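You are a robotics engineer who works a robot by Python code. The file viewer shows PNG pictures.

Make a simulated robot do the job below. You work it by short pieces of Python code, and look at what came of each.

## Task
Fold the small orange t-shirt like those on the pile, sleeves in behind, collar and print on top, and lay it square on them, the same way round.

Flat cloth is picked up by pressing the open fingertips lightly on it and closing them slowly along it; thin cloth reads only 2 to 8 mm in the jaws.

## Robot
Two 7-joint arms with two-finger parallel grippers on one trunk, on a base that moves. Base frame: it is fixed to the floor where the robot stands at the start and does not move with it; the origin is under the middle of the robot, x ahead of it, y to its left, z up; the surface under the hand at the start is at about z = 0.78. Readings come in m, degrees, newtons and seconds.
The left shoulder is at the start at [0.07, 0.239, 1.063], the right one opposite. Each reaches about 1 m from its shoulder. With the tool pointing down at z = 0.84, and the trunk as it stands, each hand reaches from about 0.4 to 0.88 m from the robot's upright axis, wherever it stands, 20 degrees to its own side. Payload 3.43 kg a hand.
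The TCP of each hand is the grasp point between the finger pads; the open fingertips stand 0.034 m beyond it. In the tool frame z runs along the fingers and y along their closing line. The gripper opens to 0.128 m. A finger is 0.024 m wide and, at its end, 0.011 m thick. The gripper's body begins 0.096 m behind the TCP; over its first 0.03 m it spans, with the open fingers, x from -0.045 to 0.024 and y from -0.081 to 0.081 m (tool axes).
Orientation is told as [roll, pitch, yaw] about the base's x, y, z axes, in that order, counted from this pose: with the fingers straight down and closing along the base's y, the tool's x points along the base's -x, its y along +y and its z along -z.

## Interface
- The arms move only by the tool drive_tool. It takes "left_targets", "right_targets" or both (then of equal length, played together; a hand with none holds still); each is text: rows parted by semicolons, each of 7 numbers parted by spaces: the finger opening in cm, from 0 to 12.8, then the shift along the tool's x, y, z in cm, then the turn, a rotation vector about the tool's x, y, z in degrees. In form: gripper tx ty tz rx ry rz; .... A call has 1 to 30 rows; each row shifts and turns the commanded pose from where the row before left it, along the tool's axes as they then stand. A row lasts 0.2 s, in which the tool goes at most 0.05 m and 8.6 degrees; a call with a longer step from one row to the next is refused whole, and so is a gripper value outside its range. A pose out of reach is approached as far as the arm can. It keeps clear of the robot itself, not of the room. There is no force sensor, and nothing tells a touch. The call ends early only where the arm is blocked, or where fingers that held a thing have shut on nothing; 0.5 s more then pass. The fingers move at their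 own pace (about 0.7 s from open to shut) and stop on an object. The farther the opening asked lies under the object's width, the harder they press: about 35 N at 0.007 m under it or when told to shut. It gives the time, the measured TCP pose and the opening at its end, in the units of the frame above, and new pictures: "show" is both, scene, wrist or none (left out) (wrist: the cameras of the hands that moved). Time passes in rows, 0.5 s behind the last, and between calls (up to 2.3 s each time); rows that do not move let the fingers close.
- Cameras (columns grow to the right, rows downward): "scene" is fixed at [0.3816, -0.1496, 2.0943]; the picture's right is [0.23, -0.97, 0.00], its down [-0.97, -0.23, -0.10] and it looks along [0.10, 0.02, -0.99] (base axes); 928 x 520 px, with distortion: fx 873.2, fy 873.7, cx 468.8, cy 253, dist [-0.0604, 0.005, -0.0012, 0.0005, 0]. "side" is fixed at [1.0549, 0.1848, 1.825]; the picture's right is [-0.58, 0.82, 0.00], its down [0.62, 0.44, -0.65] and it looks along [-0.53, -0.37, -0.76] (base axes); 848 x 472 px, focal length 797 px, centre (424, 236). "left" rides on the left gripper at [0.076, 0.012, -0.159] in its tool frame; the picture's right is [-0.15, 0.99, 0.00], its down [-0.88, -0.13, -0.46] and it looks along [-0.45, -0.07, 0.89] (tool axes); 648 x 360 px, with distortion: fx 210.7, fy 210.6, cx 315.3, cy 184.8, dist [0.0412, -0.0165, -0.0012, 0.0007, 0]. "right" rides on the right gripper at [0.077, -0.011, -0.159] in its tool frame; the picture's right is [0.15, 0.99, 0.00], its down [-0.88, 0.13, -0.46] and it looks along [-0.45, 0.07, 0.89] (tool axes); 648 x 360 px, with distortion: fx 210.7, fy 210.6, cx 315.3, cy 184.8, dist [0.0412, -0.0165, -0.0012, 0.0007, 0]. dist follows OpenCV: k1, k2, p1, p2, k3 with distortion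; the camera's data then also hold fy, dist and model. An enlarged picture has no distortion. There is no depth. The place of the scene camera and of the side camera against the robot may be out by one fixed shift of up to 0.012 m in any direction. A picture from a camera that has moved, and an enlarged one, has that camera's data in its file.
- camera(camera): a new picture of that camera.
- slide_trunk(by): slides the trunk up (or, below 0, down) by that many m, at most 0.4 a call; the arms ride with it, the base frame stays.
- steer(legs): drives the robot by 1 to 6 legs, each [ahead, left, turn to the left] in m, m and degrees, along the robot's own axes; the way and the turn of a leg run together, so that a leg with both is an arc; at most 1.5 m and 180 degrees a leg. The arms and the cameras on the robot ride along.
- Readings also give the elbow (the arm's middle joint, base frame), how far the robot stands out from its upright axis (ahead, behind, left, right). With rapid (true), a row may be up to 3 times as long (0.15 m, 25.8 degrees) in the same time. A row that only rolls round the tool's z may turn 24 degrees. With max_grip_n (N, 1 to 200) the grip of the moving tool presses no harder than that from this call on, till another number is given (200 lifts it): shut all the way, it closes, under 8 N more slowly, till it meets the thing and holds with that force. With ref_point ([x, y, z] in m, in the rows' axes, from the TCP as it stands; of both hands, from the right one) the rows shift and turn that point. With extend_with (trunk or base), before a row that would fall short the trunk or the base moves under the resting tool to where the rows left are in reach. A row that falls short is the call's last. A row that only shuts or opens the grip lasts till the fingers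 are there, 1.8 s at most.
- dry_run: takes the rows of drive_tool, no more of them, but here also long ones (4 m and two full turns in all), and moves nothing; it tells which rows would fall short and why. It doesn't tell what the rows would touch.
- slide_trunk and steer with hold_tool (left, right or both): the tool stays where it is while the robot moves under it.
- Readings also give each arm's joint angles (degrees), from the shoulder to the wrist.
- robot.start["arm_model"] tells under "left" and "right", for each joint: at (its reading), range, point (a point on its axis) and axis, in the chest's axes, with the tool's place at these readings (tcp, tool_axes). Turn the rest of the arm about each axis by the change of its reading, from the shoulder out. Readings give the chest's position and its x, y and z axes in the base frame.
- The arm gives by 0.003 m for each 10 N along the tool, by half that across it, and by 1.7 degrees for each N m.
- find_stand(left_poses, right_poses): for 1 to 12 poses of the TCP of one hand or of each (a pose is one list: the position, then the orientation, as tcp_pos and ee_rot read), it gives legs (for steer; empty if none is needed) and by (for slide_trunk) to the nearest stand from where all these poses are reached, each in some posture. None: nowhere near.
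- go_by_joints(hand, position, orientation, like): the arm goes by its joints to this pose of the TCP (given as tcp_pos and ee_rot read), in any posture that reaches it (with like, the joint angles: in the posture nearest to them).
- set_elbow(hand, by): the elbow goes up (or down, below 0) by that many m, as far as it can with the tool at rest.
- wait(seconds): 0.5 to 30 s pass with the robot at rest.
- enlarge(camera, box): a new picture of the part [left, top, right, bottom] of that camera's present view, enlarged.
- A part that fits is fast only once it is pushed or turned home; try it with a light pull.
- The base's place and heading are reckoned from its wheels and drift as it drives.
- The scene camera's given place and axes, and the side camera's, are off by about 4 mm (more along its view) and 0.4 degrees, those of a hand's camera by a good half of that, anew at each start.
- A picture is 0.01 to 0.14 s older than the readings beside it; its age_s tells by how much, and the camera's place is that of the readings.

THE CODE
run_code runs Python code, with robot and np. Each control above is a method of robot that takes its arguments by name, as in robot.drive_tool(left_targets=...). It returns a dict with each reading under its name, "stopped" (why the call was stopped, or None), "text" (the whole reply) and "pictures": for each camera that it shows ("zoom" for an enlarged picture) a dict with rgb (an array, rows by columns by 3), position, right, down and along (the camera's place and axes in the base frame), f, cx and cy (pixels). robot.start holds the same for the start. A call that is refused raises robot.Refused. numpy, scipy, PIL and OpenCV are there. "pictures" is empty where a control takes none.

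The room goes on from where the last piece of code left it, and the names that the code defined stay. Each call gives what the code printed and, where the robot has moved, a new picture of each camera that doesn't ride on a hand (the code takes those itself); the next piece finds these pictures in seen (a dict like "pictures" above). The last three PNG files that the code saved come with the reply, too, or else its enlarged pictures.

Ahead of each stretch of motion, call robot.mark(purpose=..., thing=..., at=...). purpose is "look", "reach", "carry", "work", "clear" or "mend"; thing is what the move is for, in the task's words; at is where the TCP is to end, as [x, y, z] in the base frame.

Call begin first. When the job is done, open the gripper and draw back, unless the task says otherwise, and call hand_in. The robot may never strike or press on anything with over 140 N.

Request:
begin()

```text
The code runs in /workdir/runs/start0.
clock: 0.0
left_tcp_pos: [0.7098, -0.0139, 1.0402]
left_ee_rot: [0.1, 0.0, 0.1]
left_width: 0.1281
left_joint angles: [112.2, 2.1, -98.2, 52.2, 111.9, -97.8, 50.1]
left_elbow: [0.4691, 0.223, 1.221]
right_tcp_pos: [0.3737, -0.522, 1.1194]
right_ee_rot: [0.1, 0.1, 0.0]
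right_width: 0.1281
right_joint angles: [13.5, 121.3, 6.3, 108.5, 126.0, -98.3, 19.2]
right_elbow: [0.049, -0.604, 1.29]
trunk travel left (down, up): [-0.543, 0.397]
robot x, y, heading: [0.0013, -0.0008, 0.1]
stands out: [0.76, 0.3, 0.3, 0.69]
chest position: [0.0036, -0.0022, 1.0624]
chest axes: [[1.0, 0.0001, -0.0034], [-0.0001, 1.0, 0.002], [0.0034, -0.002, 1.0]]
at 0 s; pictures: scene, side
```

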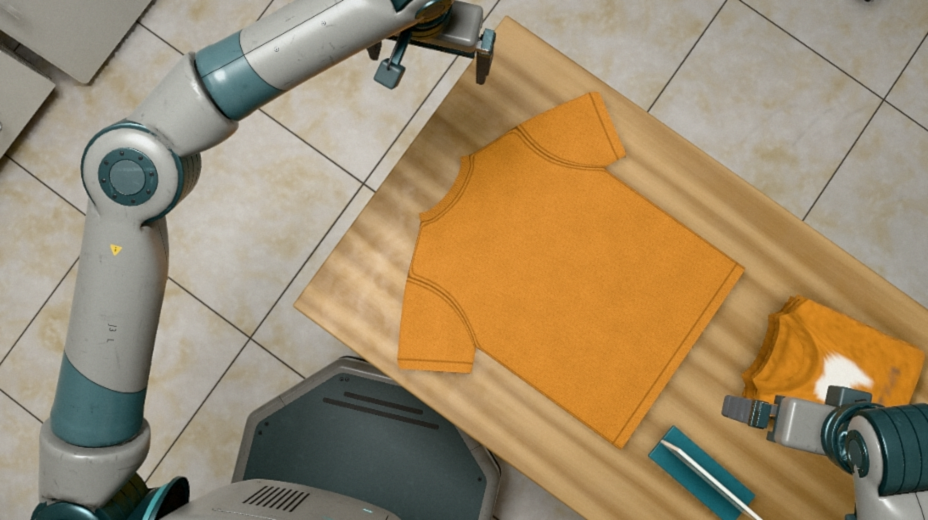

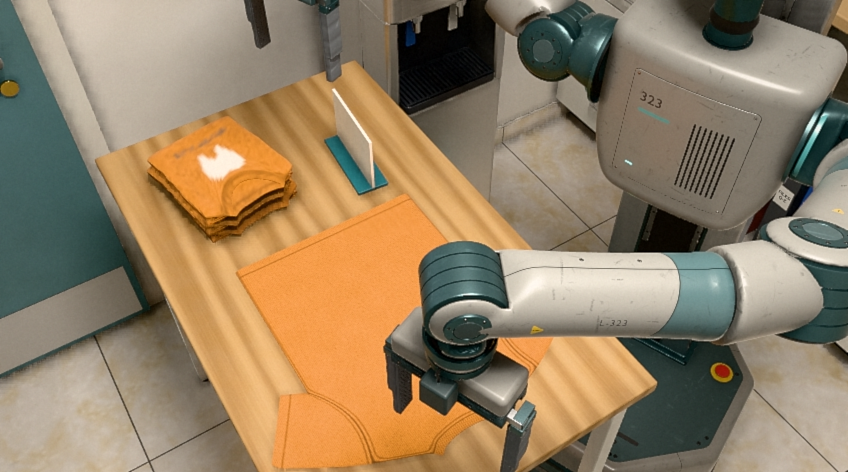

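```python
import numpy as np, cv2
from PIL import Image
print(robot.start.keys())
for k,v in robot.start.items():
    if k not in('pictures','text'): print(k,v)
for k,p in robot.start['pictures'].items():
    print(k,{a:b for a,b in p.items() if a!='rgb'})
r=robot.enlarge(camera='side',box=[120,90,320,260])
Image.fromarray(r['pictures']['zoom']['rgb']).save('a.png')
print({a:b for a,b in r['pictures']['zoom'].items() if a!='rgb'})
r=robot.enlarge(camera='scene',box=[700,270,928,450])
Image.fromarray(r['pictures']['zoom']['rgb']).save('b.png')
r=robot.enlarge(camera='side',box=[280,70,440,220])
Image.fromarray(r['pictures']['zoom']['rgb']).save('c.png')
```

```text
dict_keys(['stopped', 'text', 'clock', 'left_tcp_pos', 'left_ee_rot', 'left_width', 'left_joint angles', 'left_elbow', 'right_tcp_pos', 'right_ee_rot', 'right_width', 'right_joint angles', 'right_elbow', 'trunk travel left (down, up)', 'robot x, y, heading', 'stands out', 'chest position', 'chest axes', 'pictures', 'arm_model'])
stopped None
clock 0.0
left_tcp_pos [0.7098, -0.0139, 1.0402]
left_ee_rot [0.1, 0.0, 0.1]
left_width 0.1281
left_joint angles [112.2, 2.1, -98.2, 52.2, 111.9, -97.8, 50.1]
left_elbow [0.4691, 0.223, 1.221]
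right_tcp_pos [0.3737, -0.522, 1.1194]
right_ee_rot [0.1, 0.1, 0.0]
right_width 0.1281
right_joint angles [13.5, 121.3, 6.3, 108.5, 126.0, -98.3, 19.2]
right_elbow [0.049, -0.604, 1.29]
trunk travel left (down, up) [-0.543, 0.397]
robot x, y, heading [0.0013, -0.0008, 0.1]
stands out [0.76, 0.3, 0.3, 0.69]
chest position [0.0036, -0.0022, 1.0624]
chest axes [[1.0, 0.0001, -0.0034], [-0.0001, 1.0, 0.002], [0.0034, -0.002, 1.0]]
arm_model {'left': {'at': [112.18, 2.14, -98.22, 52.23, 111.9, -97.76, 50.09], 'range': [[-66.0, 170.0], [-23.0, 147.0], [-147.0, 147.0], [2.0, 144.0], [-164.0, 164.0], [-115.0, 115.0], [-172.0, 172.0]], 'point': [[0.0664, 0.1655, 0.0002], [0.0664, 0.2416, 0.0001], [0.1852, 0.2465, 0.049], [0.4652, 0.2256, 0.1593], [0.5557, 0.1647, 0.1866], [0.7013, -0.009, 0.2189], [0.7016, -0.0091, 0.1639]], 'axis': [[0.0, -1.0, 0.002], [-0.3807, 0.0019, 0.9247], [-0.9241, -0.0381, -0.3804], [0.3719, 0.141, -0.9175], [-0.636, 0.7587, -0.1411], [-0.7661, -0.6427, -0.0027], [-0.006, 0.003, 1.0]], 'slides': [False, False, False, False, False, False, False], 'tcp': [0.7027, -0.0097, -0.0171], 'tool_axes': [[-1.0, -0.0015, -0.006], [-0.0015, 1.0, -0.003], [0.006, -0.003, -1.0]]}, 'right': {'at': [13.49, 121.31, 6.34, 108.53, 125.98, -98.28, 19.21], 'range': [[-66.0, 170.0], [-23.0, 147.0], [-147.0, 147.0], [2.0, 144.0], [-164.0, 164.0], [-115.0, 115.0], [-172.0, 172.0]], 'point': [[0.0664, -0.1611, 0.0009], [0.0664, -0.2373, 0.0011], [0.0506, -0.3469, 0.0662], [0.0445, -0.601, 0.2288], [0.1511, -0.5916, 0.2639], [0.3647, -0.5169, 0.2979], [0.3651, -0.5171, 0.2429]], 'axis': [[0.0, -1.0, 0.002], [-0.9716, -0.0005, -0.2365], [-0.1229, -0.8533, 0.5067], [-0.3082, 0.5181, 0.7979], [0.9335, 0.3263, 0.1487], [0.3294, -0.9442, 0.004], [0.0058, -0.0022, -1.0]], 'slides': [False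, False, False, False, False, False, False], 'tcp': [0.3661, -0.5175, 0.0619], 'tool_axes': [[-1.0, -0.0004, -0.0058], [-0.0004, 1.0, -0.0022], [0.0058, -0.0022, -1.0]]}}
scene {'position': array([ 0.3816, -0.1496,  2.0943]), 'right': array([ 0.2349, -0.972 ,  0.    ]), 'down': array([-0.9671, -0.2337, -0.1006]), 'along': array([ 0.0978,  0.0236, -0.9949]), 'f': 873.2, 'cx': 468.8, 'cy': 253.0, 'fy': 873.7, 'dist': array([-0.0604,  0.005 , -0.0012,  0.0005,  0.    ]), 'model': 'radial', 'age_s': 0.051}
right {'position': array([ 0.298 , -0.5329,  1.2792]), 'right': array([-0.1459,  0.9893,  0.0029]), 'down': array([0.881 , 0.1287, 0.4553]), 'along': array([ 0.4501,  0.069 , -0.8903]), 'f': 210.7, 'cx': 315.3, 'cy': 184.8, 'fy': 210.6, 'dist': array([ 0.0412, -0.0165, -0.0012,  0.0007,  0.    ]), 'model': 'radial', 'age_s': 0.045}
left {'position': array([ 0.6338, -0.0035,  1.1993]), 'right': array([0.1459, 0.9892, 0.0018]), 'down': array([ 0.881 , -0.1308,  0.4547]), 'along': array([ 0.4501, -0.0648, -0.8907]), 'f': 210.7, 'cx': 315.3, 'cy': 184.8, 'fy': 210.6, 'dist': array([ 0.0412, -0.0165, -0.0012,  0.0007,  0.    ]), 'model': 'radial', 'age_s': 0.043}
side {'position': array([1.0549, 0.1848, 1.825 ]), 'right': array([-0.5773,  0.8165,  0.    ]), 'down': array([ 0.6225,  0.4402, -0.6471]), 'along': array([-0.5283, -0.3736, -0.7624]), 'f': 796.6, 'cx': 424.0, 'cy': 236.0, 'age_s': 0.044}
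{'position': array([1.0549, 0.1848, 1.825 ]), 'right': array([-0.5773,  0.8165,  0.    ]), 'down': array([ 0.6225,  0.4402, -0.6471]), 'along': array([-0.5283, -0.3736, -0.7624]), 'f': 2211.7, 'cx': 990.4, 'cy': 405.4, 'age_s': 0.044}
at 0 s; pictures: a.png, b.png, c.png
```

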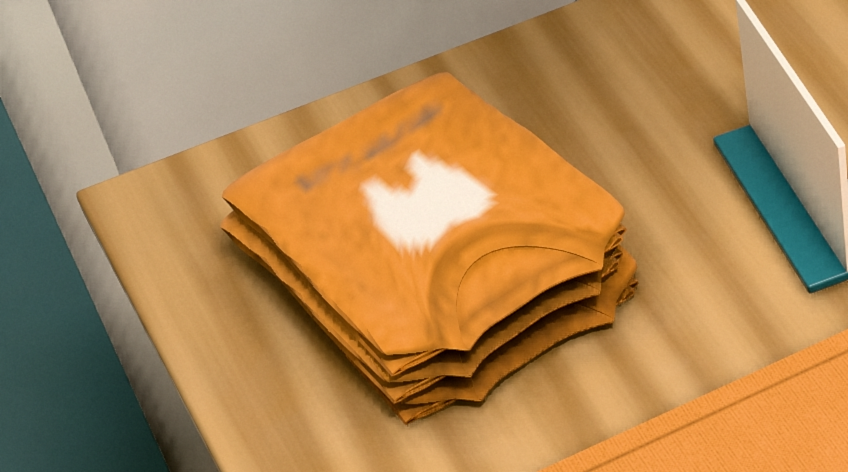

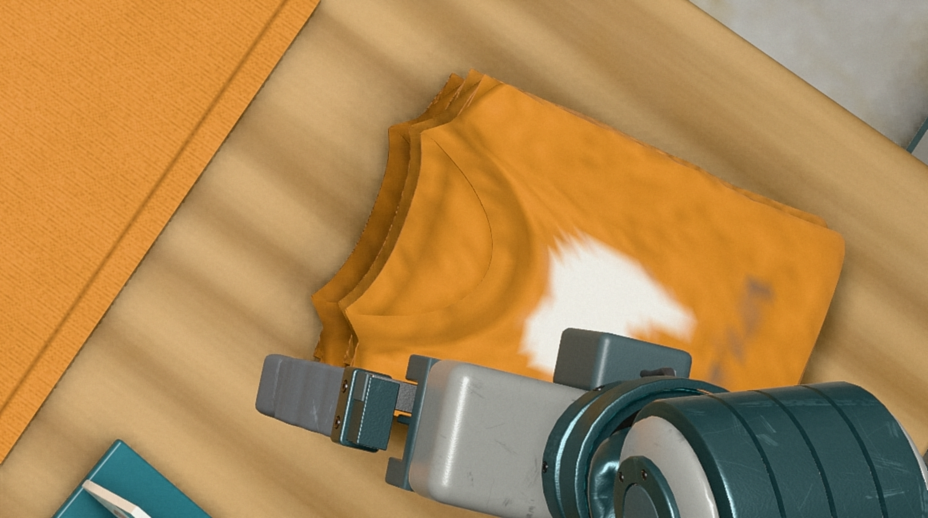

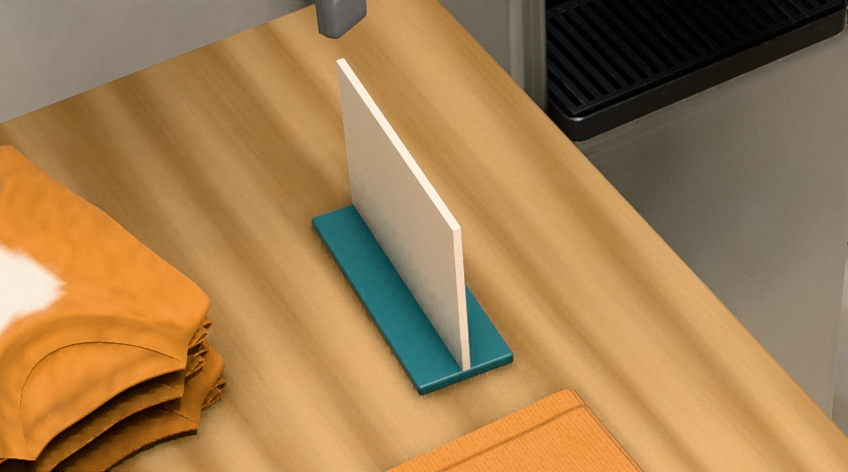

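```python
def unproj(p,uv,z=None):
    uv=np.atleast_2d(np.array(uv,float))
    K=np.array([[p['f'],0,p['cx']],[0,p.get('fy',p['f']),p['cy']],[0,0,1]])
    d=np.array(p.get('dist',np.zeros(5)),float)
    n=cv2.undistortPoints(uv.reshape(-1,1,2),K,d).reshape(-1,2)
    R=np.array([p['right'],p['down'],p['along']])
    ray=np.c_[n,np.ones(len(n))]@R
    if z is None: return ray/np.linalg.norm(ray,axis=1)[:,None]
    t=(z-p['position'][2])/ray[:,2]
    return p['position']+ray*t[:,None]
def proj(p,P):
    P=np.atleast_2d(np.array(P,float))
    R=np.array([p['right'],p['down'],p['along']])
    c=(P-p['position'])@R.T
    x=c[:,0]/c[:,2];y=c[:,1]/c[:,2]
    k1,k2,p1,p2,k3=p.get('dist',np.zeros(5))
    r2=x*x+y*y; s=1+k1*r2+k2*r2**2+k3*r2**3
    xd=x*s+2*p1*x*y+p2*(r2+2*x*x); yd=y*s+p1*(r2+2*y*y)+2*p2*x*y
    return np.c_[p['f']*xd+p['cx'],p.get('fy',p['f'])*yd+p['cy']]
def tri(obs):
    A=np.zeros((3,3));b=np.zeros(3);L=[]
    for p,uv in obs:
        d=unproj(p,uv)[0];M=np.eye(3)-np.outer(d,d);A+=M;b+=M@p['position'];L.append((M,p['position']))
    X=np.linalg.solve(A,b)
    return X,[round(float(np.linalg.norm(M@(X-o))),4) for M,o in L]
S0=robot.start['pictures']
sc,sd=S0['scene'],S0['side']
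for n,a,b in [('hem far',(745,268),(237,272)),('hem near',(623,448),(409,194)),('armpit far',(607,168),(306,393)),('sleeve far low',(626,156),(279,396)),('table corner near left',(293,305),(657,383)),('collar far',(461,157),(435,454))]:
    print(n,tri([(sc,a),(sd,b)]))
Image.fromarray(S0['left']['rgb']).resize((1296,720),Image.LANCZOS).save('a.png')
Image.fromarray(S0['right']['rgb']).resize((1296,720),Image.LANCZOS).save('b.png')
```

```text
hem far (array([ 0.58287507, -0.52436521,  0.79860304]), [0.002, 0.002])
hem near (array([ 0.28032634, -0.40169421,  0.7973138 ]), [0.0051, 0.0051])
armpit far (array([ 0.68384722, -0.29053314,  0.79131027]), [0.0018, 0.0018])
sleeve far low (array([ 0.70971516, -0.31649585,  0.79270177]), [0.0006, 0.0006])
table corner near left (array([0.37134346, 0.1204928 , 0.78866704]), [0.0015, 0.0015])
collar far (array([ 0.65092424, -0.07686121,  0.7930058 ]), [0.0045, 0.0045])
at 0 s; pictures: a.png, b.png
```

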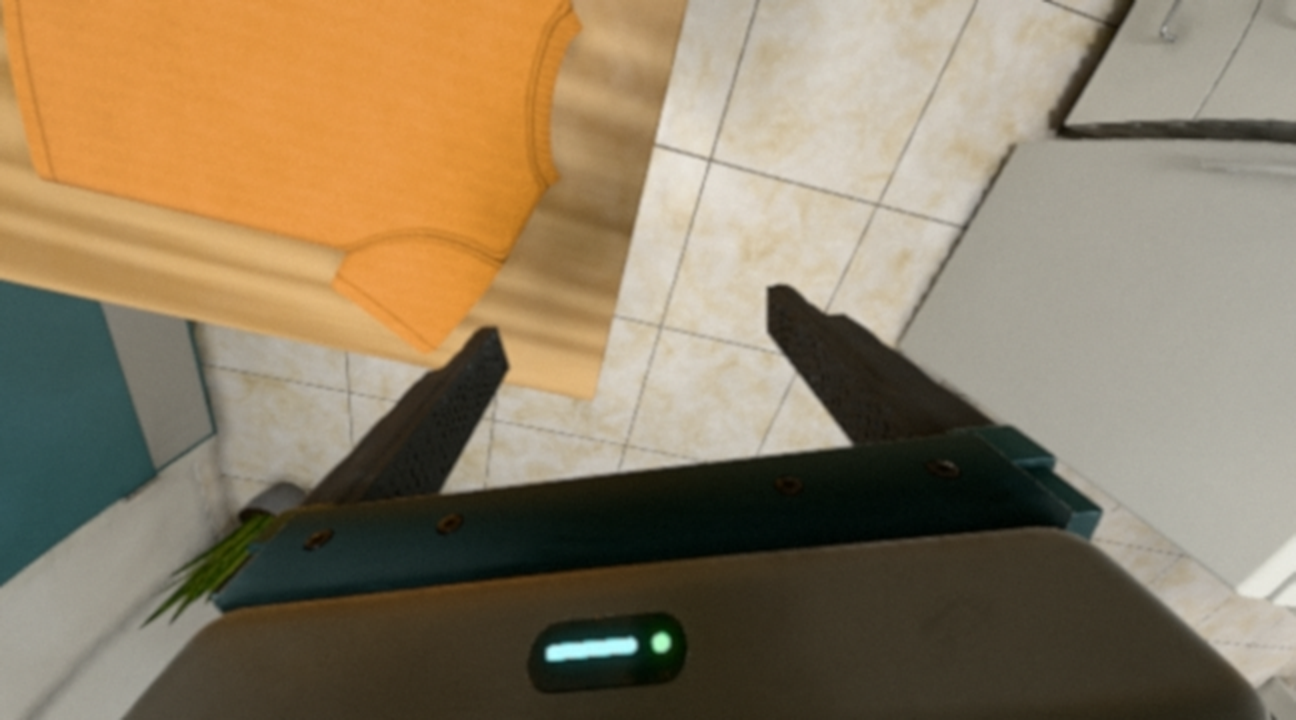

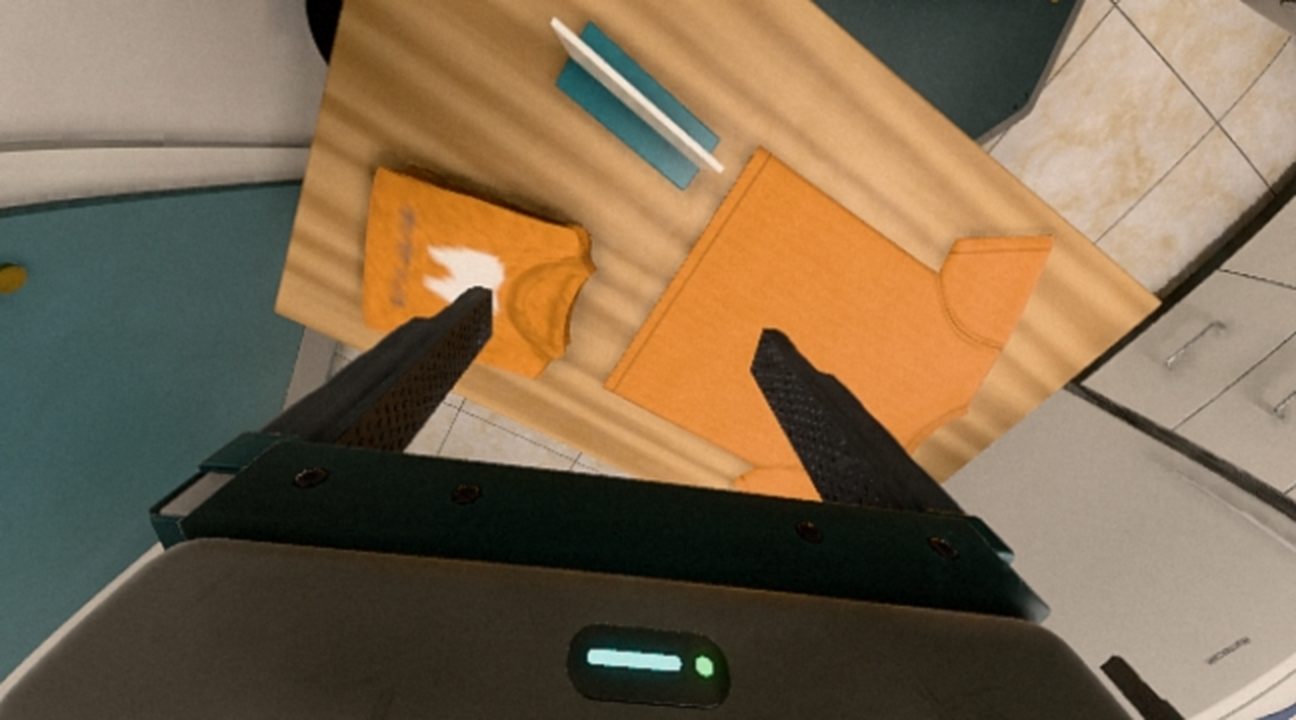

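```python
def rect(p,z,x0=0.05,x1=0.95,y0=-0.95,y1=0.2,s=1000):
    xs=np.arange(x1,x0,-1/s); ys=np.arange(y1,y0,-1/s)
    X,Y=np.meshgrid(xs,ys,indexing='ij')
    uv=proj(p,np.c_[X.ravel(),Y.ravel(),np.full(X.size,z)]).astype(np.float32)
    return cv2.remap(p['rgb'],uv[:,0].reshape(X.shape),uv[:,1].reshape(X.shape),cv2.INTER_CUBIC)
Z={}
for n,cam,box in [('s1','scene',[370,70,650,390]),('s2','scene',[560,220,928,520])]:
    Z[n]=robot.enlarge(camera=cam,box=box)['pictures']['zoom']
Image.fromarray(Z['s1']['rgb']).save('a.png')
Image.fromarray(Z['s2']['rgb']).save('b.png')
Image.fromarray(rect(sc,0.785)).save('c.png')
for n in Z: print(Z[n]['rgb'].shape,{a:b for a,b in Z[n].items() if a!='rgb'})
```

```text
(518, 928, 3) {'position': array([ 0.3816, -0.1496,  2.0943]), 'right': array([ 0.2349, -0.972 ,  0.    ]), 'down': array([-0.9671, -0.2337, -0.1006]), 'along': array([ 0.0978,  0.0236, -0.9949]), 'f': 1409.2, 'cx': 397.0, 'cy': 296.2, 'age_s': 0.051}
(518, 928, 3) {'position': array([ 0.3816, -0.1496,  2.0943]), 'right': array([ 0.2349, -0.972 ,  0.    ]), 'down': array([-0.9671, -0.2337, -0.1006]), 'along': array([ 0.0978,  0.0236, -0.9949]), 'f': 1475.6, 'cx': 94.3, 'cy': 56.1, 'age_s': 0.051}
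at 0 s; pictures: a.png, b.png, c.png
```

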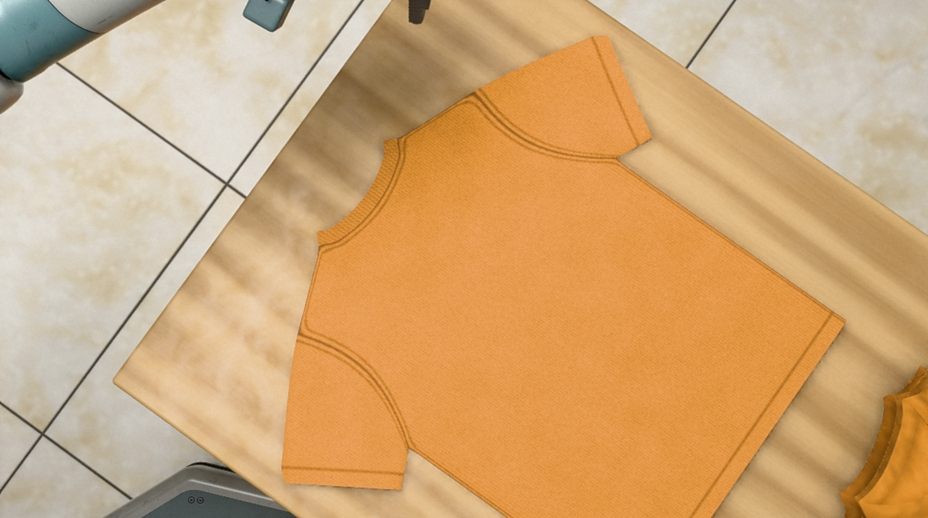

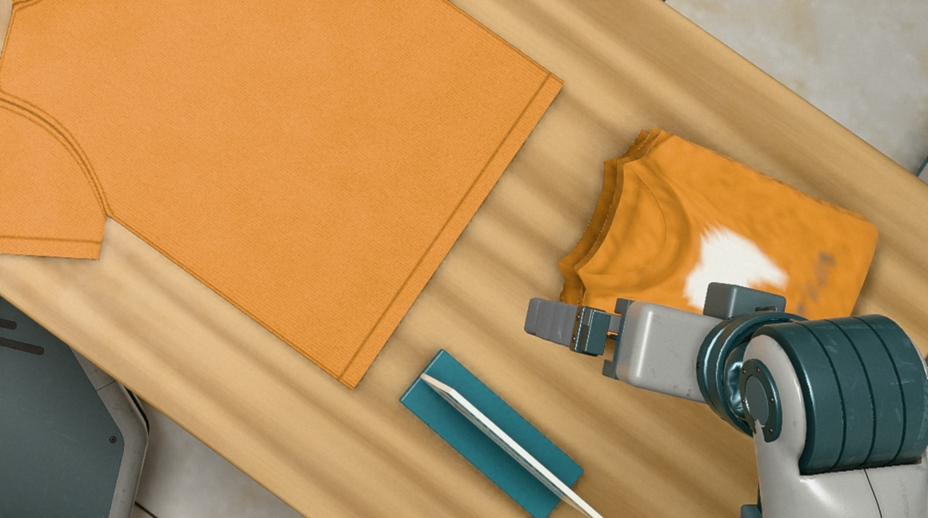

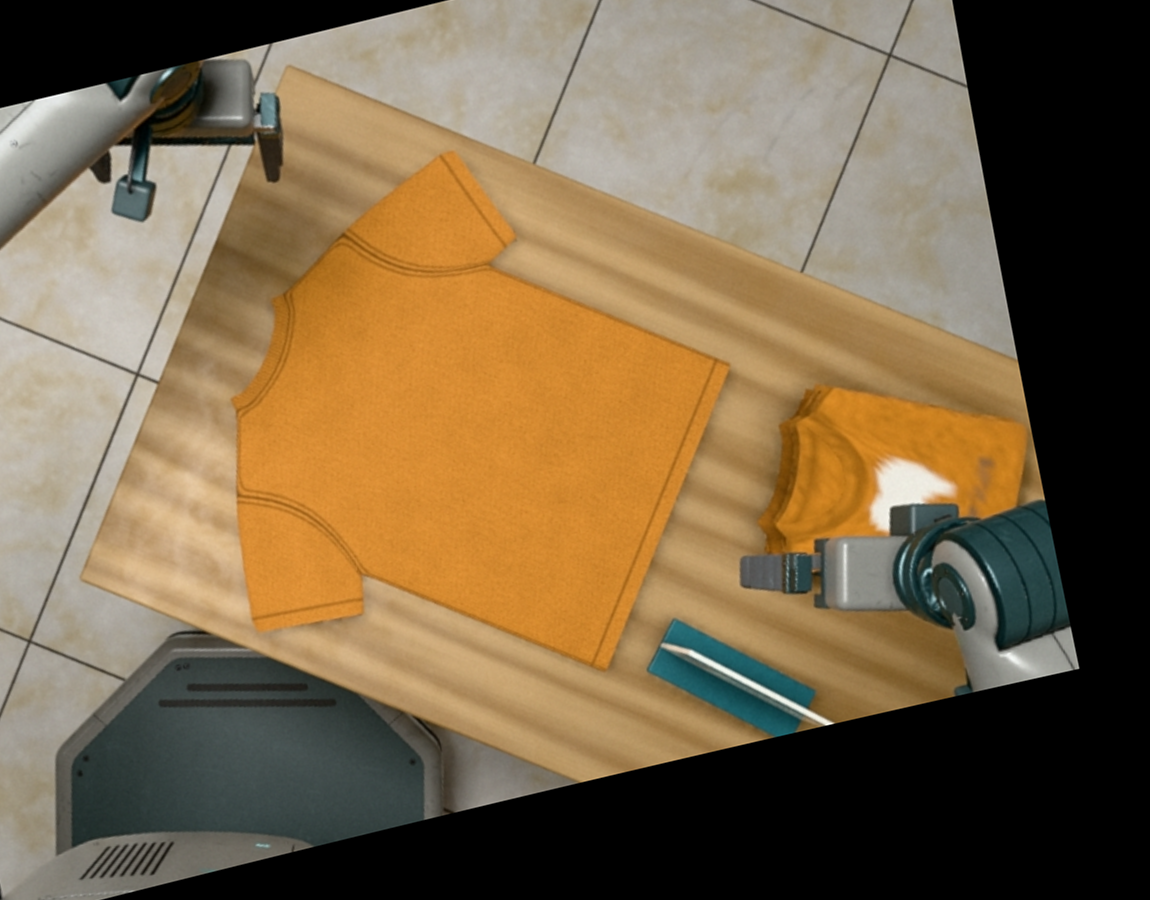

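```python
import pickle
def zoom(cam,box): return robot.enlarge(camera=cam,box=[int(b) for b in box])['pictures']['zoom']
pts={'hemF':(0.586,-0.529),'hemN':(0.281,-0.408),'pitF':(0.685,-0.290),'pitN':(0.376,-0.163),'slFlo':(0.712,-0.316),'slFhi':(0.799,-0.252),'slNlo':(0.336,-0.163),'slNhi':(0.319,-0.056),'colF':(0.650,-0.073),'colN':(0.549,-0.033),'tabNL':(0.372,0.119),'tabFL':(0.884,-0.088)}
CZ={}
for cam in ['scene','side','left','right']:
    p=S0[cam];H,W=p['rgb'].shape[:2];tiles=[]
    for n,xy in pts.items():
        uv=proj(p,[[*xy,0.787]])[0]
        t=np.zeros((200,200,3),np.uint8)
        if 3<uv[0]<W-3 and 3<uv[1]<H-3:
            h=30
            box=[max(0,uv[0]-h),max(0,uv[1]-h),min(W,uv[0]+h),min(H,uv[1]+h)]
            try:
                z=zoom(cam,box);CZ[cam,n]=z
                t=rect(z,0.787,xy[0]-0.025,xy[0]+0.025,xy[1]-0.025,xy[1]+0.025,4000)[:200,:200].copy()
            except Exception as e: print(cam,n,e)
        for k in range(0,200,20):
            cv2.line(t,(k,96),(k,104),(0,0,255),1);cv2.line(t,(96,k),(104,k),(0,0,255),1)
        cv2.putText(t,cam+' '+n,(2,12),0,0.45,(255,255,255),1)
        tiles.append(t)
    CZ[cam]=tiles
im1=np.vstack([np.hstack(CZ[c][:6]) for c in ['scene','side','left','right']])
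im2=np.vstack([np.hstack(CZ[c][6:]) for c in ['scene','side','left','right']])
Image.fromarray(im1).save('a.png');Image.fromarray(im2).save('b.png')
```

```text
at 0 s; pictures: a.png, b.png
```

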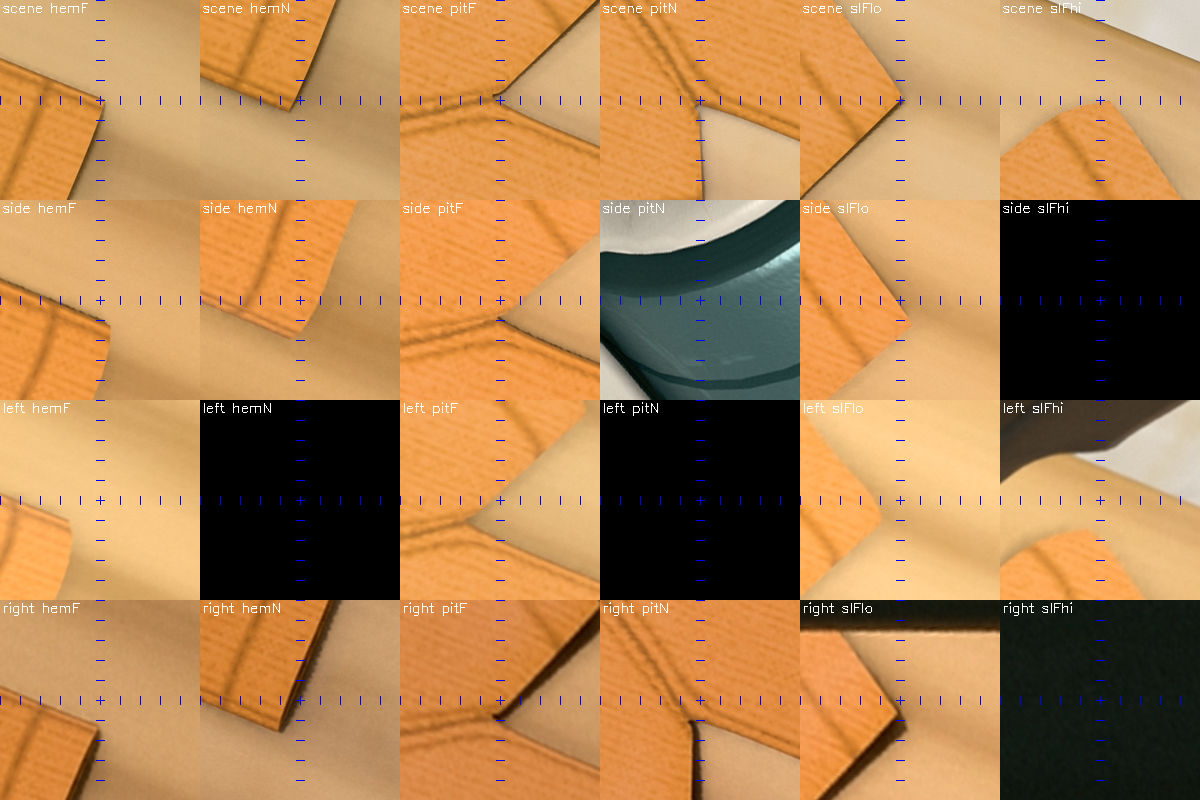

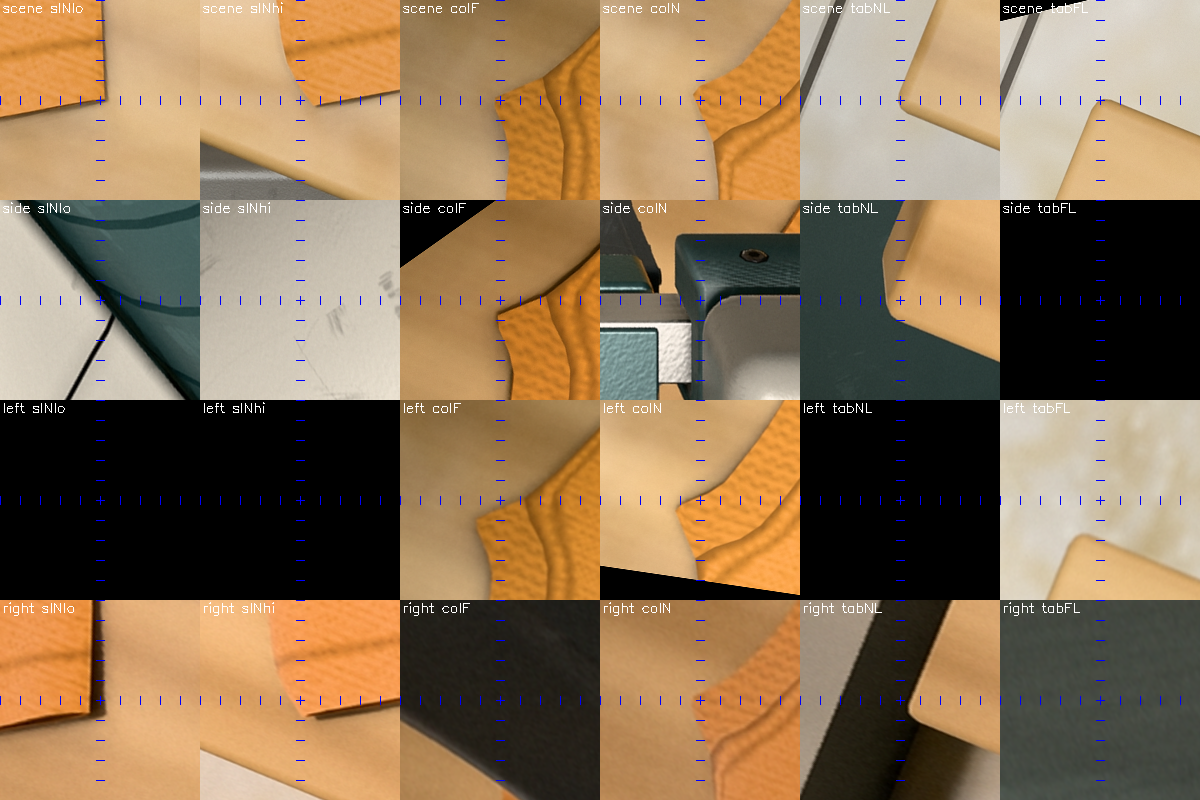

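```python
from scipy.optimize import least_squares
from scipy.spatial.transform import Rotation as Rot
pk={'scene':{'hemF':(105,102),'hemN':(90,110),'pitF':(94,96),'pitN':(97,104),'slFlo':(102,101),'slFhi':(107,100),'slNlo':(105,99),'slNhi':(112,107),'colF':(101,95),'colN':(93,95),'tabNL':(98,106),'tabFL':(102,96)},
'side':{'hemF':(111,126),'hemN':(99,140),'pitF':(99,119),'slFlo':(111,121),'colF':(98,114),'tabNL':(88,116)},
'left':{'hemF':(71,121),'pitF':(68,122),'slFlo':(82,121),'slFhi':(89,128),'colF':(76,119),'colN':(76,107),'tabFL':(76,129)},
'right':{'hemF':(97,126),'hemN':(78,130),'pitF':(92,116),'pitN':(89,121),'slFlo':(97,113),'slNlo':(90,112),'slNhi':(103,117),'colN':(94,98),'tabNL':(104,116)}}
obs=[]
for c in pk:
    for n,(a,b) in pk[c].items():
        P=np.array([pts[n][0]-(b-100)/4000,pts[n][1]-(a-100)/4000,0.787]);d=P-S0[c]['position'];obs.append((c,n,d/np.linalg.norm(d)))
cams=list(pk);names=list(pts)
def resid(x):
    r=[];C={c:x[6*i:6*i+6] for i,c in enumerate(cams)};sh=x[24:27];zc,zt=x[27:29];XY=x[29:].reshape(-1,2)
    for c,n,d in obs:
        P=np.r_[XY[names.index(n)],zt if n.startswith('tab') else zc]
        o=S0[c]['position']+C[c][:3]+(sh if c in('scene','side') else 0);dd=Rot.from_rotvec(C[c][3:]).apply(d)
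        e=(P-o)-dd*((P-o)@dd);r+=list(e/0.0007)
    for c in cams:
        k=1 if c in('scene','side') else 0.55
        r+=list(C[c][:3]/(0.003*k))+list(C[c][3:]/np.radians(0.28*k))
    r+=list(sh/0.006);r.append((zt-0.78)/0.006)
    return np.array(r)
x0=np.r_[np.zeros(27),0.787,0.78,np.array([pts[n] for n in names]).ravel()]
s=least_squares(resid,x0);x=s.x
cov=np.linalg.inv(s.jac.T@s.jac)
print('cost',s.cost,'z',x[27:29],np.sqrt(np.diag(cov))[27:31],'shift',x[24:27])
COR={}
for i,c in enumerate(cams):
    COR[c]=(x[6*i:6*i+3]+(x[24:27] if c in('scene','side') else 0),Rot.from_rotvec(x[6*i+3:6*i+6]));print(c,COR[c][0].round(4),np.degrees(x[6*i+3:6*i+6]).round(2))
PT={n:x[29:].reshape(-1,2)[i] for i,n in enumerate(names)}
for n in PT: print(n,PT[n].round(4))
def fix(p,c):
    q=dict(p);q['position']=p['position']+COR[c][0]
    for k in('right','down','along'): q[k]=COR[c][1].apply(p[k])
    return q
hem=(PT['hemF']+PT['hemN'])/2;col=(PT['colF']+PT['colN'])/2
U=(col-hem)/np.linalg.norm(col-hem);V=np.array([U[1],-U[0]]);print(U,V,np.degrees(np.arctan2(V[1],V[0])))
for n in PT: print(n,'u,v',((PT[n]-hem)@U).round(4),((PT[n]-hem)@V).round(4))
z=zoom('right',[170,60,320,200]);Image.fromarray(z['rgb']).save('a.png');ZR=z
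z=zoom('right',[290,150,350,200]);Image.fromarray(z['rgb']).save('b.png')
```

```text
cost 13.593656423074 z [0.78470682 0.78041029] [0.00216604 0.00239662 0.00160096 0.00171014] shift [-0.00155029  0.00118936 -0.00023017]
scene [-0.0017  0.0015  0.0011] [ 0.12  0.16 -0.15]
side [-0.0018  0.0012 -0.0016] [ 0.14 -0.1  -0.05]
left [ 0.0006 -0.0005  0.0006] [-0.03 -0.01 -0.09]
right [-0.0004  0.0004 -0.0006] [-0.    0.06  0.21]
hemF [ 0.5797 -0.5268]
hemN [ 0.2721 -0.4018]
pitF [ 0.6803 -0.2852]
pitN [ 0.3691 -0.1581]
slFlo [ 0.707  -0.3137]
slFhi [ 0.7937 -0.2513]
slNlo [ 0.3307 -0.1595]
slNhi [ 0.312  -0.0544]
colF [ 0.6463 -0.0687]
colN [ 0.5468 -0.0278]
tabNL [0.3656 0.1259]
tabFL [ 0.882  -0.0849]
[0.37951598 0.92518518] [ 0.92518518 -0.37951598] -22.303704566849916
hemF u,v 0.0006 0.166
hemN u,v -0.0006 -0.166
pitF u,v 0.2622 0.1675
pitN u,v 0.2617 -0.1687
slFlo u,v 0.246 0.203
slFhi u,v 0.3366 0.2594
slNlo u,v 0.2459 -0.2037
slNhi u,v 0.336 -0.2609
colF u,v 0.4497 0.0538
colN u,v 0.4497 -0.0538
tabNL u,v 0.5231 -0.2798
tabFL u,v 0.5241 0.2779
at 0 s; pictures: a.png, b.png
```

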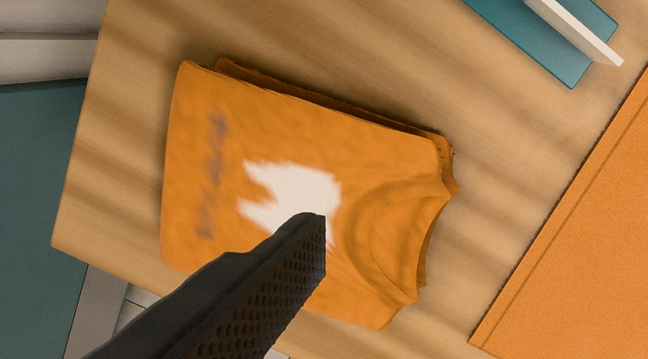

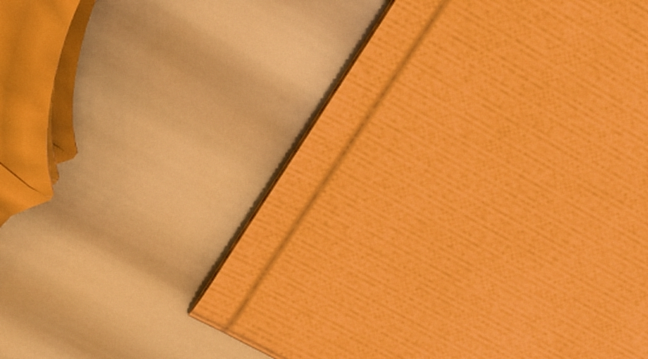

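```python
zs=fix(zoom('side',[120,90,320,260]),'side');zc=fix(zoom('scene',[700,270,928,450]),'scene');zr=fix(ZR,'right')
def uvz(P): P=np.array(P);return np.array([(P[:2]-hem)@U,(P[:2]-hem)@V,P[2]])
def W(u,v,z): return np.r_[hem+u*U+v*V,z]
PL={}
for n,o in {'foldF':[(zs,(223,193)),(zr,(163,262)),(zc,(843,235))],'foldN':[(zs,(445,72)),(zr,(185,61))],'colF':[(zs,(470,350)),(zr,(416,301)),(zc,(421,133))],'colN':[(zs,(603,264)),(zr,(450,195)),(zc,(345,308))],'shF':[(zs,(388,355)),(zr,(381,330)),(zc,(490,76))],'shN':[(zs,(625,212)),(zr,(435,140))]}.items():
    X,e=tri(o);PL[n]=X;print(n,X.round(4),uvz(X).round(4),e)
zg=fix(zoom('side',[280,70,440,220]),'side');rr=fix(S0['right'],'right')
for n,o in {'signL':[(zg,(459,226)),(rr,(722/2,170/2))],'signR':[(zg,(342,61)),(rr,(554/2,20/2))]}.items():
    X,e=tri(o);print(n,X.round(4),uvz(X).round(4),e)
def rectuv(p,z,u0=-0.4,u1=0.6,v0=-0.33,v1=0.33,s=1000,grid=True):
    us=np.arange(u1,u0,-1/s);vs=np.arange(v1,v0,-1/s)
    VV,UU=np.meshgrid(vs,us,indexing='ij')
    P=hem+UU.reshape(-1,1)*U+VV.reshape(-1,1)*V
    uv=proj(p,np.c_[P,np.full(len(P),z)]).astype(np.float32)
    im=cv2.remap(p['rgb'],uv[:,0].reshape(UU.shape),uv[:,1].reshape(UU.shape),cv2.INTER_CUBIC)
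    if grid:
        for u in np.arange(np.ceil(u0*20)/20,u1,0.05):
            for v in np.arange(np.ceil(v0*20)/20,v1,0.05):
                cv2.drawMarker(im,(int(round((u1-u)*s)),int(round((v1-v)*s))),(0,0,255),cv2.MARKER_CROSS,5,1)
            cv2.putText(im,'%.2f'%u,(int((u1-u)*s)-14,12),0,0.38,(0,0,160),1)
        for v in np.arange(np.ceil(v0*20)/20,v1,0.05): cv2.putText(im,'%.2f'%v,(0,int((v1-v)*s)+4),0,0.38,(0,0,160),1)
    return im
Image.fromarray(rectuv(fix(sc,'scene'),0.785,s=1200)).save('a.png')
Image.fromarray(np.hstack([rectuv(q,0.83,-0.36,-0.02,-0.08,0.26,1400) for q in(zs,zr,zc)])).save('b.png')
print(uvz([0,0,0]))
```

```text
foldF [ 0.5104 -0.7943  0.8362] [-0.2732  0.2035  0.8362] [0.0015, 0.0019, 0.0029]
foldN [ 0.3452 -0.7585  0.8376] [-0.3028  0.037   0.8376] [0.0, 0.0]
colF [ 0.5145 -0.5766  0.8325] [-0.0703  0.1246  0.8325] [0.0016, 0.0016, 0.0002]
colN [ 0.4164 -0.5568  0.8337] [-0.0892  0.0263  0.8337] [0.0012, 0.0015, 0.0022]
shF [ 0.5488 -0.6058  0.8376] [-0.0843  0.1674  0.8376] [0.0018, 0.002, 0.0031]
shN [ 0.3739 -0.5741  0.8354] [-0.1213 -0.0065  0.8354] [0.0004, 0.0004]
signL [ 0.2983 -0.456   0.8996] [-0.0407 -0.1212  0.8996] [0.001, 0.001]
signR [ 0.2248 -0.5968  0.8962] [-0.1989 -0.1358  0.8962] [0.0003, 0.0003]
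[ 0.26792804 -0.57023983  0.        ]
at 0 s; pictures: a.png, b.png
```

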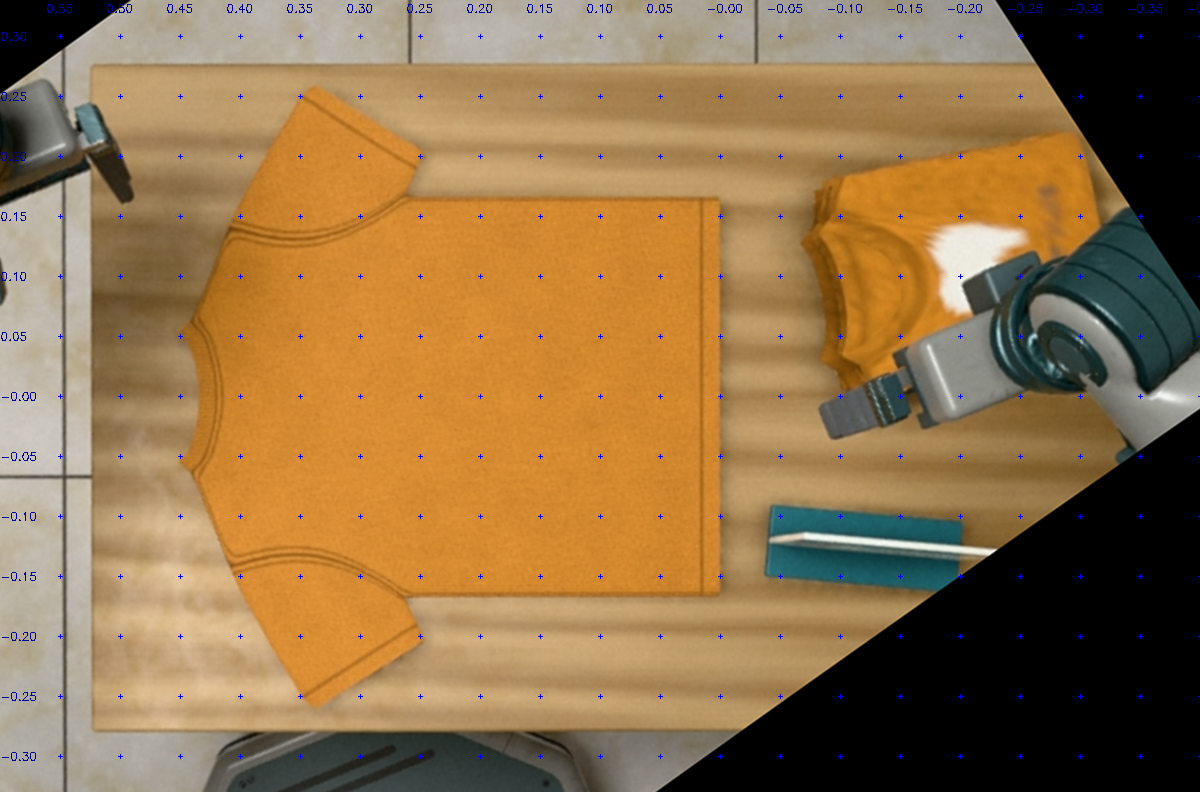

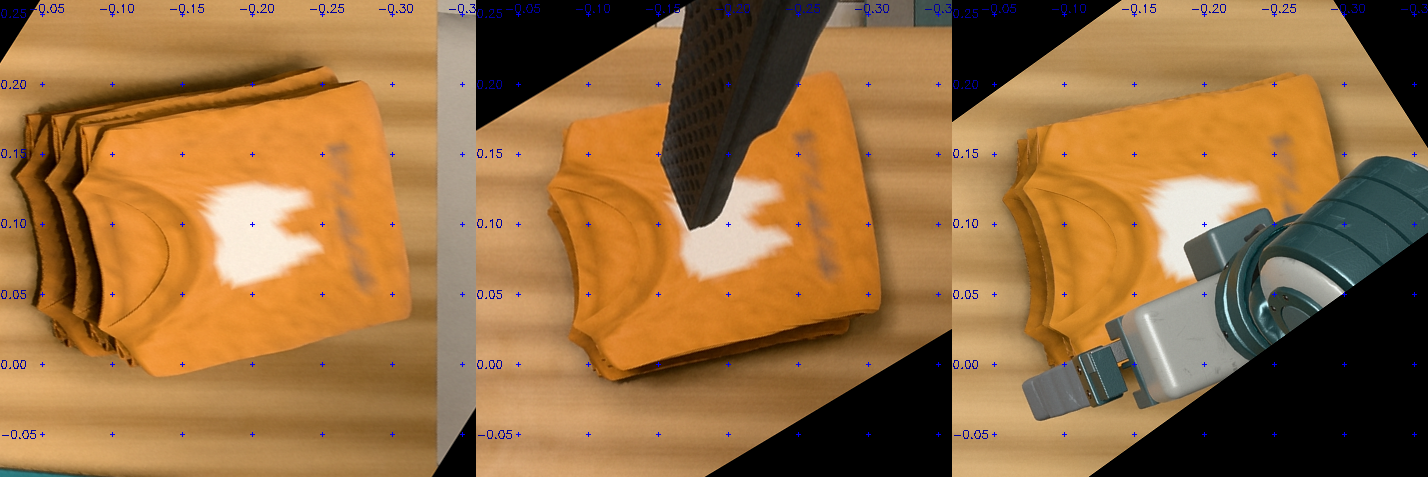

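```python
sdf=fix(sd,'side');scf=fix(sc,'scene')
for n,uv,z in [('table right far',(95,160),0.78),('table right near',(355,61),0.78),('cooler floor corner',(490,228),0),('wall floor',(503,140),0),('wall floor2',(560,118),0),('door floor',(0,378),0),('door floor2',(148,308),0),('cabinet',(600,130),0),('leg',(205,380),0)]:
    print(n,uvz(unproj(sdf,uv,z)[0]).round(3))
for z in (0.7,0.8,0.9,1.0,1.1): print(z,[uvz(unproj(sdf,uv,z)[0]).round(2) for uv in [(408,115),(495,78),(392,25),(480,0)]])
Image.fromarray(zoom('side',[330,0,640,260])['rgb']).save('a.png')
Image.fromarray(zoom('right',[0,0,320,180])['rgb']).save('b.png')
Image.fromarray(zoom('side',[340,200,700,472])['rgb']).save('c.png')
```

```text
table right far [-0.388  0.278  0.78 ]
table right near [-0.387 -0.276  0.78 ]
cooler floor corner [-0.377 -0.679  0.   ]
wall floor [-0.67  -0.942  0.   ]
wall floor2 [-0.654 -1.171  0.   ]
door floor [-0.641  0.697 -0.   ]
door floor2 [-0.648  0.294  0.   ]
cabinet [-0.534 -1.247  0.   ]
leg [-0.35   0.249  0.   ]
0.7 [array([-0.26, -0.33,  0.7 ]), array([-0.26, -0.56,  0.7 ]), array([-0.55, -0.46,  0.7 ]), array([-0.53, -0.7 ,  0.7 ])]
0.8 [array([-0.16, -0.27,  0.8 ]), array([-0.16, -0.48,  0.8 ]), array([-0.43, -0.39,  0.8 ]), array([-0.41, -0.61,  0.8 ])]
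0.9 [array([-0.06, -0.21,  0.9 ]), array([-0.07, -0.4 ,  0.9 ]), array([-0.31, -0.32,  0.9 ]), array([-0.28, -0.52,  0.9 ])]
1.0 [array([ 0.03, -0.15,  1.  ]), array([ 0.03, -0.32,  1.  ]), array([-0.18, -0.25,  1.  ]), array([-0.16, -0.42,  1.  ])]
1.1 [array([ 0.13, -0.09,  1.1 ]), array([ 0.13, -0.24,  1.1 ]), array([-0.06, -0.18,  1.1 ]), array([-0.04, -0.33,  1.1 ])]
at 0 s; pictures: a.png, b.png, c.png
```

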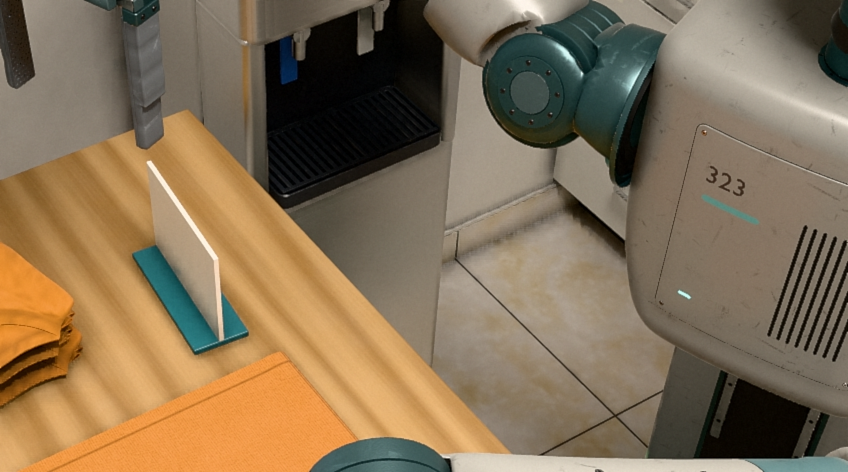

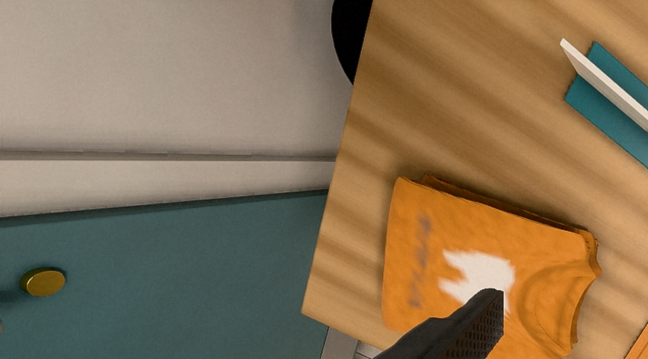

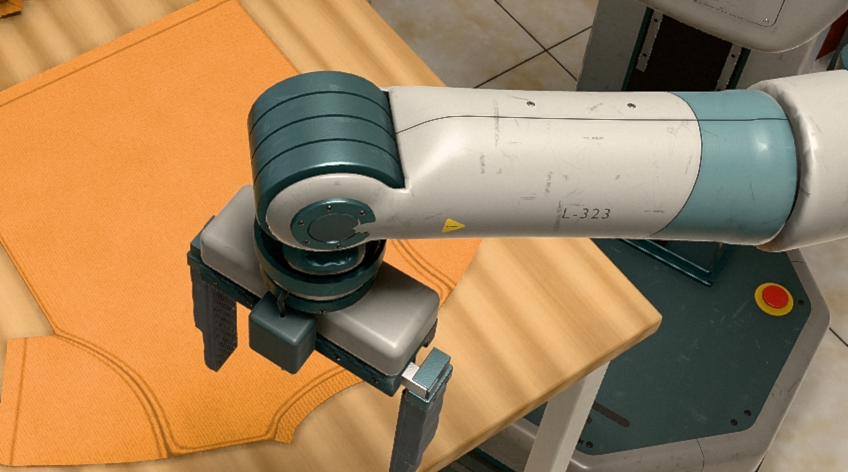

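```python
AM=robot.start['arm_model']
R0=np.diag([-1.,1,-1])
def rpy2R(r): return Rot.from_euler('xyz',r,degrees=True).as_matrix()@R0
def R2rpy(R): return Rot.from_matrix(R@R0.T).as_euler('xyz',degrees=True)
U3=np.r_[U,0];V3=np.r_[V,0];Z3=np.array([0,0,1.])
def toolR(xdir,lean=(0,0)):
    # xdir: angle (deg) of the tool's x (camera side) from +u toward +v; lean: body leans toward (u,v), deg
    a=np.radians(xdir);x=np.cos(a)*U3+np.sin(a)*V3;z=-Z3;R=np.c_[x,np.cross(z,x),z]
    l=lean[0]*U3+lean[1]*V3
    return Rot.from_rotvec(np.radians(np.cross(Z3,l))).as_matrix()@R
def fk(h,q):
    m=AM[h];R=np.eye(3);t=np.zeros(3);P=[]
    for i in range(7):
        p=np.array(m['point'][i]);a=np.array(m['axis'][i]);a=a/np.linalg.norm(a)
        P.append(R@p+t)
        Ri=Rot.from_rotvec(a*np.radians(q[i]-m['at'][i])).as_matrix()
        t=R@(p-Ri@p)+t;R=R@Ri
    return R@np.array(m['tcp'])+t,R@np.array(m['tool_axes']).T,np.array(P)
def ik(h,p,R,q0,chest,w=0.0008):
    cp,cR=chest;pc=cR.T@(p-cp);Rc=cR.T@R;rg=np.array(AM[h]['range'])
    def f(q):
        a,b,_=fk(h,q);return np.r_[(a-pc)*100,Rot.from_matrix(b@Rc.T).as_rotvec()*30,(q-q0)*w]
    s=least_squares(f,np.clip(q0,rg[:,0]+3.1,rg[:,1]-3.1),bounds=(rg[:,0]+3,rg[:,1]-3),max_nfev=40)
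    P=fk(h,s.x)[2]@cR.T+cp
    return s.x,np.linalg.norm(s.fun[:6]),P
def chest_at(u,v,turn,z=1.0624):
    a=np.arctan2(V[1],V[0])+np.radians(turn);return W(u,v,z),Rot.from_euler('z',a).as_matrix()
ST=dict(robot.start)
def pose(h,st=None):
    st=st or ST;return np.array(st[h+'_tcp_pos']),rpy2R(st[h+'_ee_rot'])
def rows(p0,R0_,path):
    out=[]
    for g,p,R in path:
        d=R0_.T@(p-p0)*100;r=np.degrees(Rot.from_matrix(R0_.T@R).as_rotvec())
        out.append('%.2f %.3f %.3f %.3f %.3f %.3f %.3f'%(g,*d,*r));p0,R0_=p,R
    return '; '.join(out)
def P6(p,R): return [float(a) for a in np.r_[p,R2rpy(R)]]
r=robot.dry_run(left_targets=rows(*pose('left'),[(4,W(0.31,-0.22,0.85),toolR(0))]),right_targets=rows(*pose('right'),[(4,W(0.025,-0.15,0.85),toolR(180))]))
print(r)
Lp=[P6(W(0.31,-0.22,0.815),toolR(0)),P6(W(0.31,0.22,0.815),toolR(0)),P6(W(0.31,0.05,0.83),toolR(0,(0,30))),P6(W(0.31,-0.05,0.83),toolR(0,(0,-30)))]
Rp=[P6(W(0.025,-0.15,0.815),toolR(180)),P6(W(0.025,0.15,0.815),toolR(180)),P6(W(0.025,-0.02,0.83),toolR(180,(0,30))),P6(W(0.025,0.02,0.83),toolR(180,(0,-30)))]
print(robot.find_stand(left_poses=Lp,right_poses=Rp))
for h in('left','right'):
    print(h,[round(float(np.linalg.norm((lambda P:P[5]-P[1])(fk(h,[*AM[h]['at'][:3],q4,*AM[h]['at'][4:]])[2]))),3) for q4 in(2,10,20,30,52,90,120,144)])
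```

```text
{'stopped': None, 'text': 'right hand would fall short: row 1 (row 1: joint 4 at its end (1 is at the shoulder); short by 0.068 m and 15.0 degrees; the last pose is in reach with the trunk moved by -0.15 m; with extend_with the robot looks for a place from which the rows are in reach)', 'right hand would fall short': 'row 1 (row 1: joint 4 at its end (1 is at the shoulder); short by 0.068 m and 15.0 degrees; the last pose is in reach with the trunk moved by -0.15 m; with extend_with the robot looks for a place from which the rows are in reach)', 'pictures': {}}
{'stopped': None, 'text': 'legs: [[0.15, -0.225, 0.0], [0.0, 0.0, -15.0]]\nby: 0.3', 'legs': [[0.15, -0.225, 0.0], [0.0, 0.0, -15.0]], 'by': 0.3, 'pictures': {}}
left [0.766, 0.768, 0.765, 0.756, 0.717, 0.591, 0.446, 0.311]
right [0.766, 0.768, 0.765, 0.756, 0.717, 0.591, 0.446, 0.311]
at 0 s; pictures: scene, side
```

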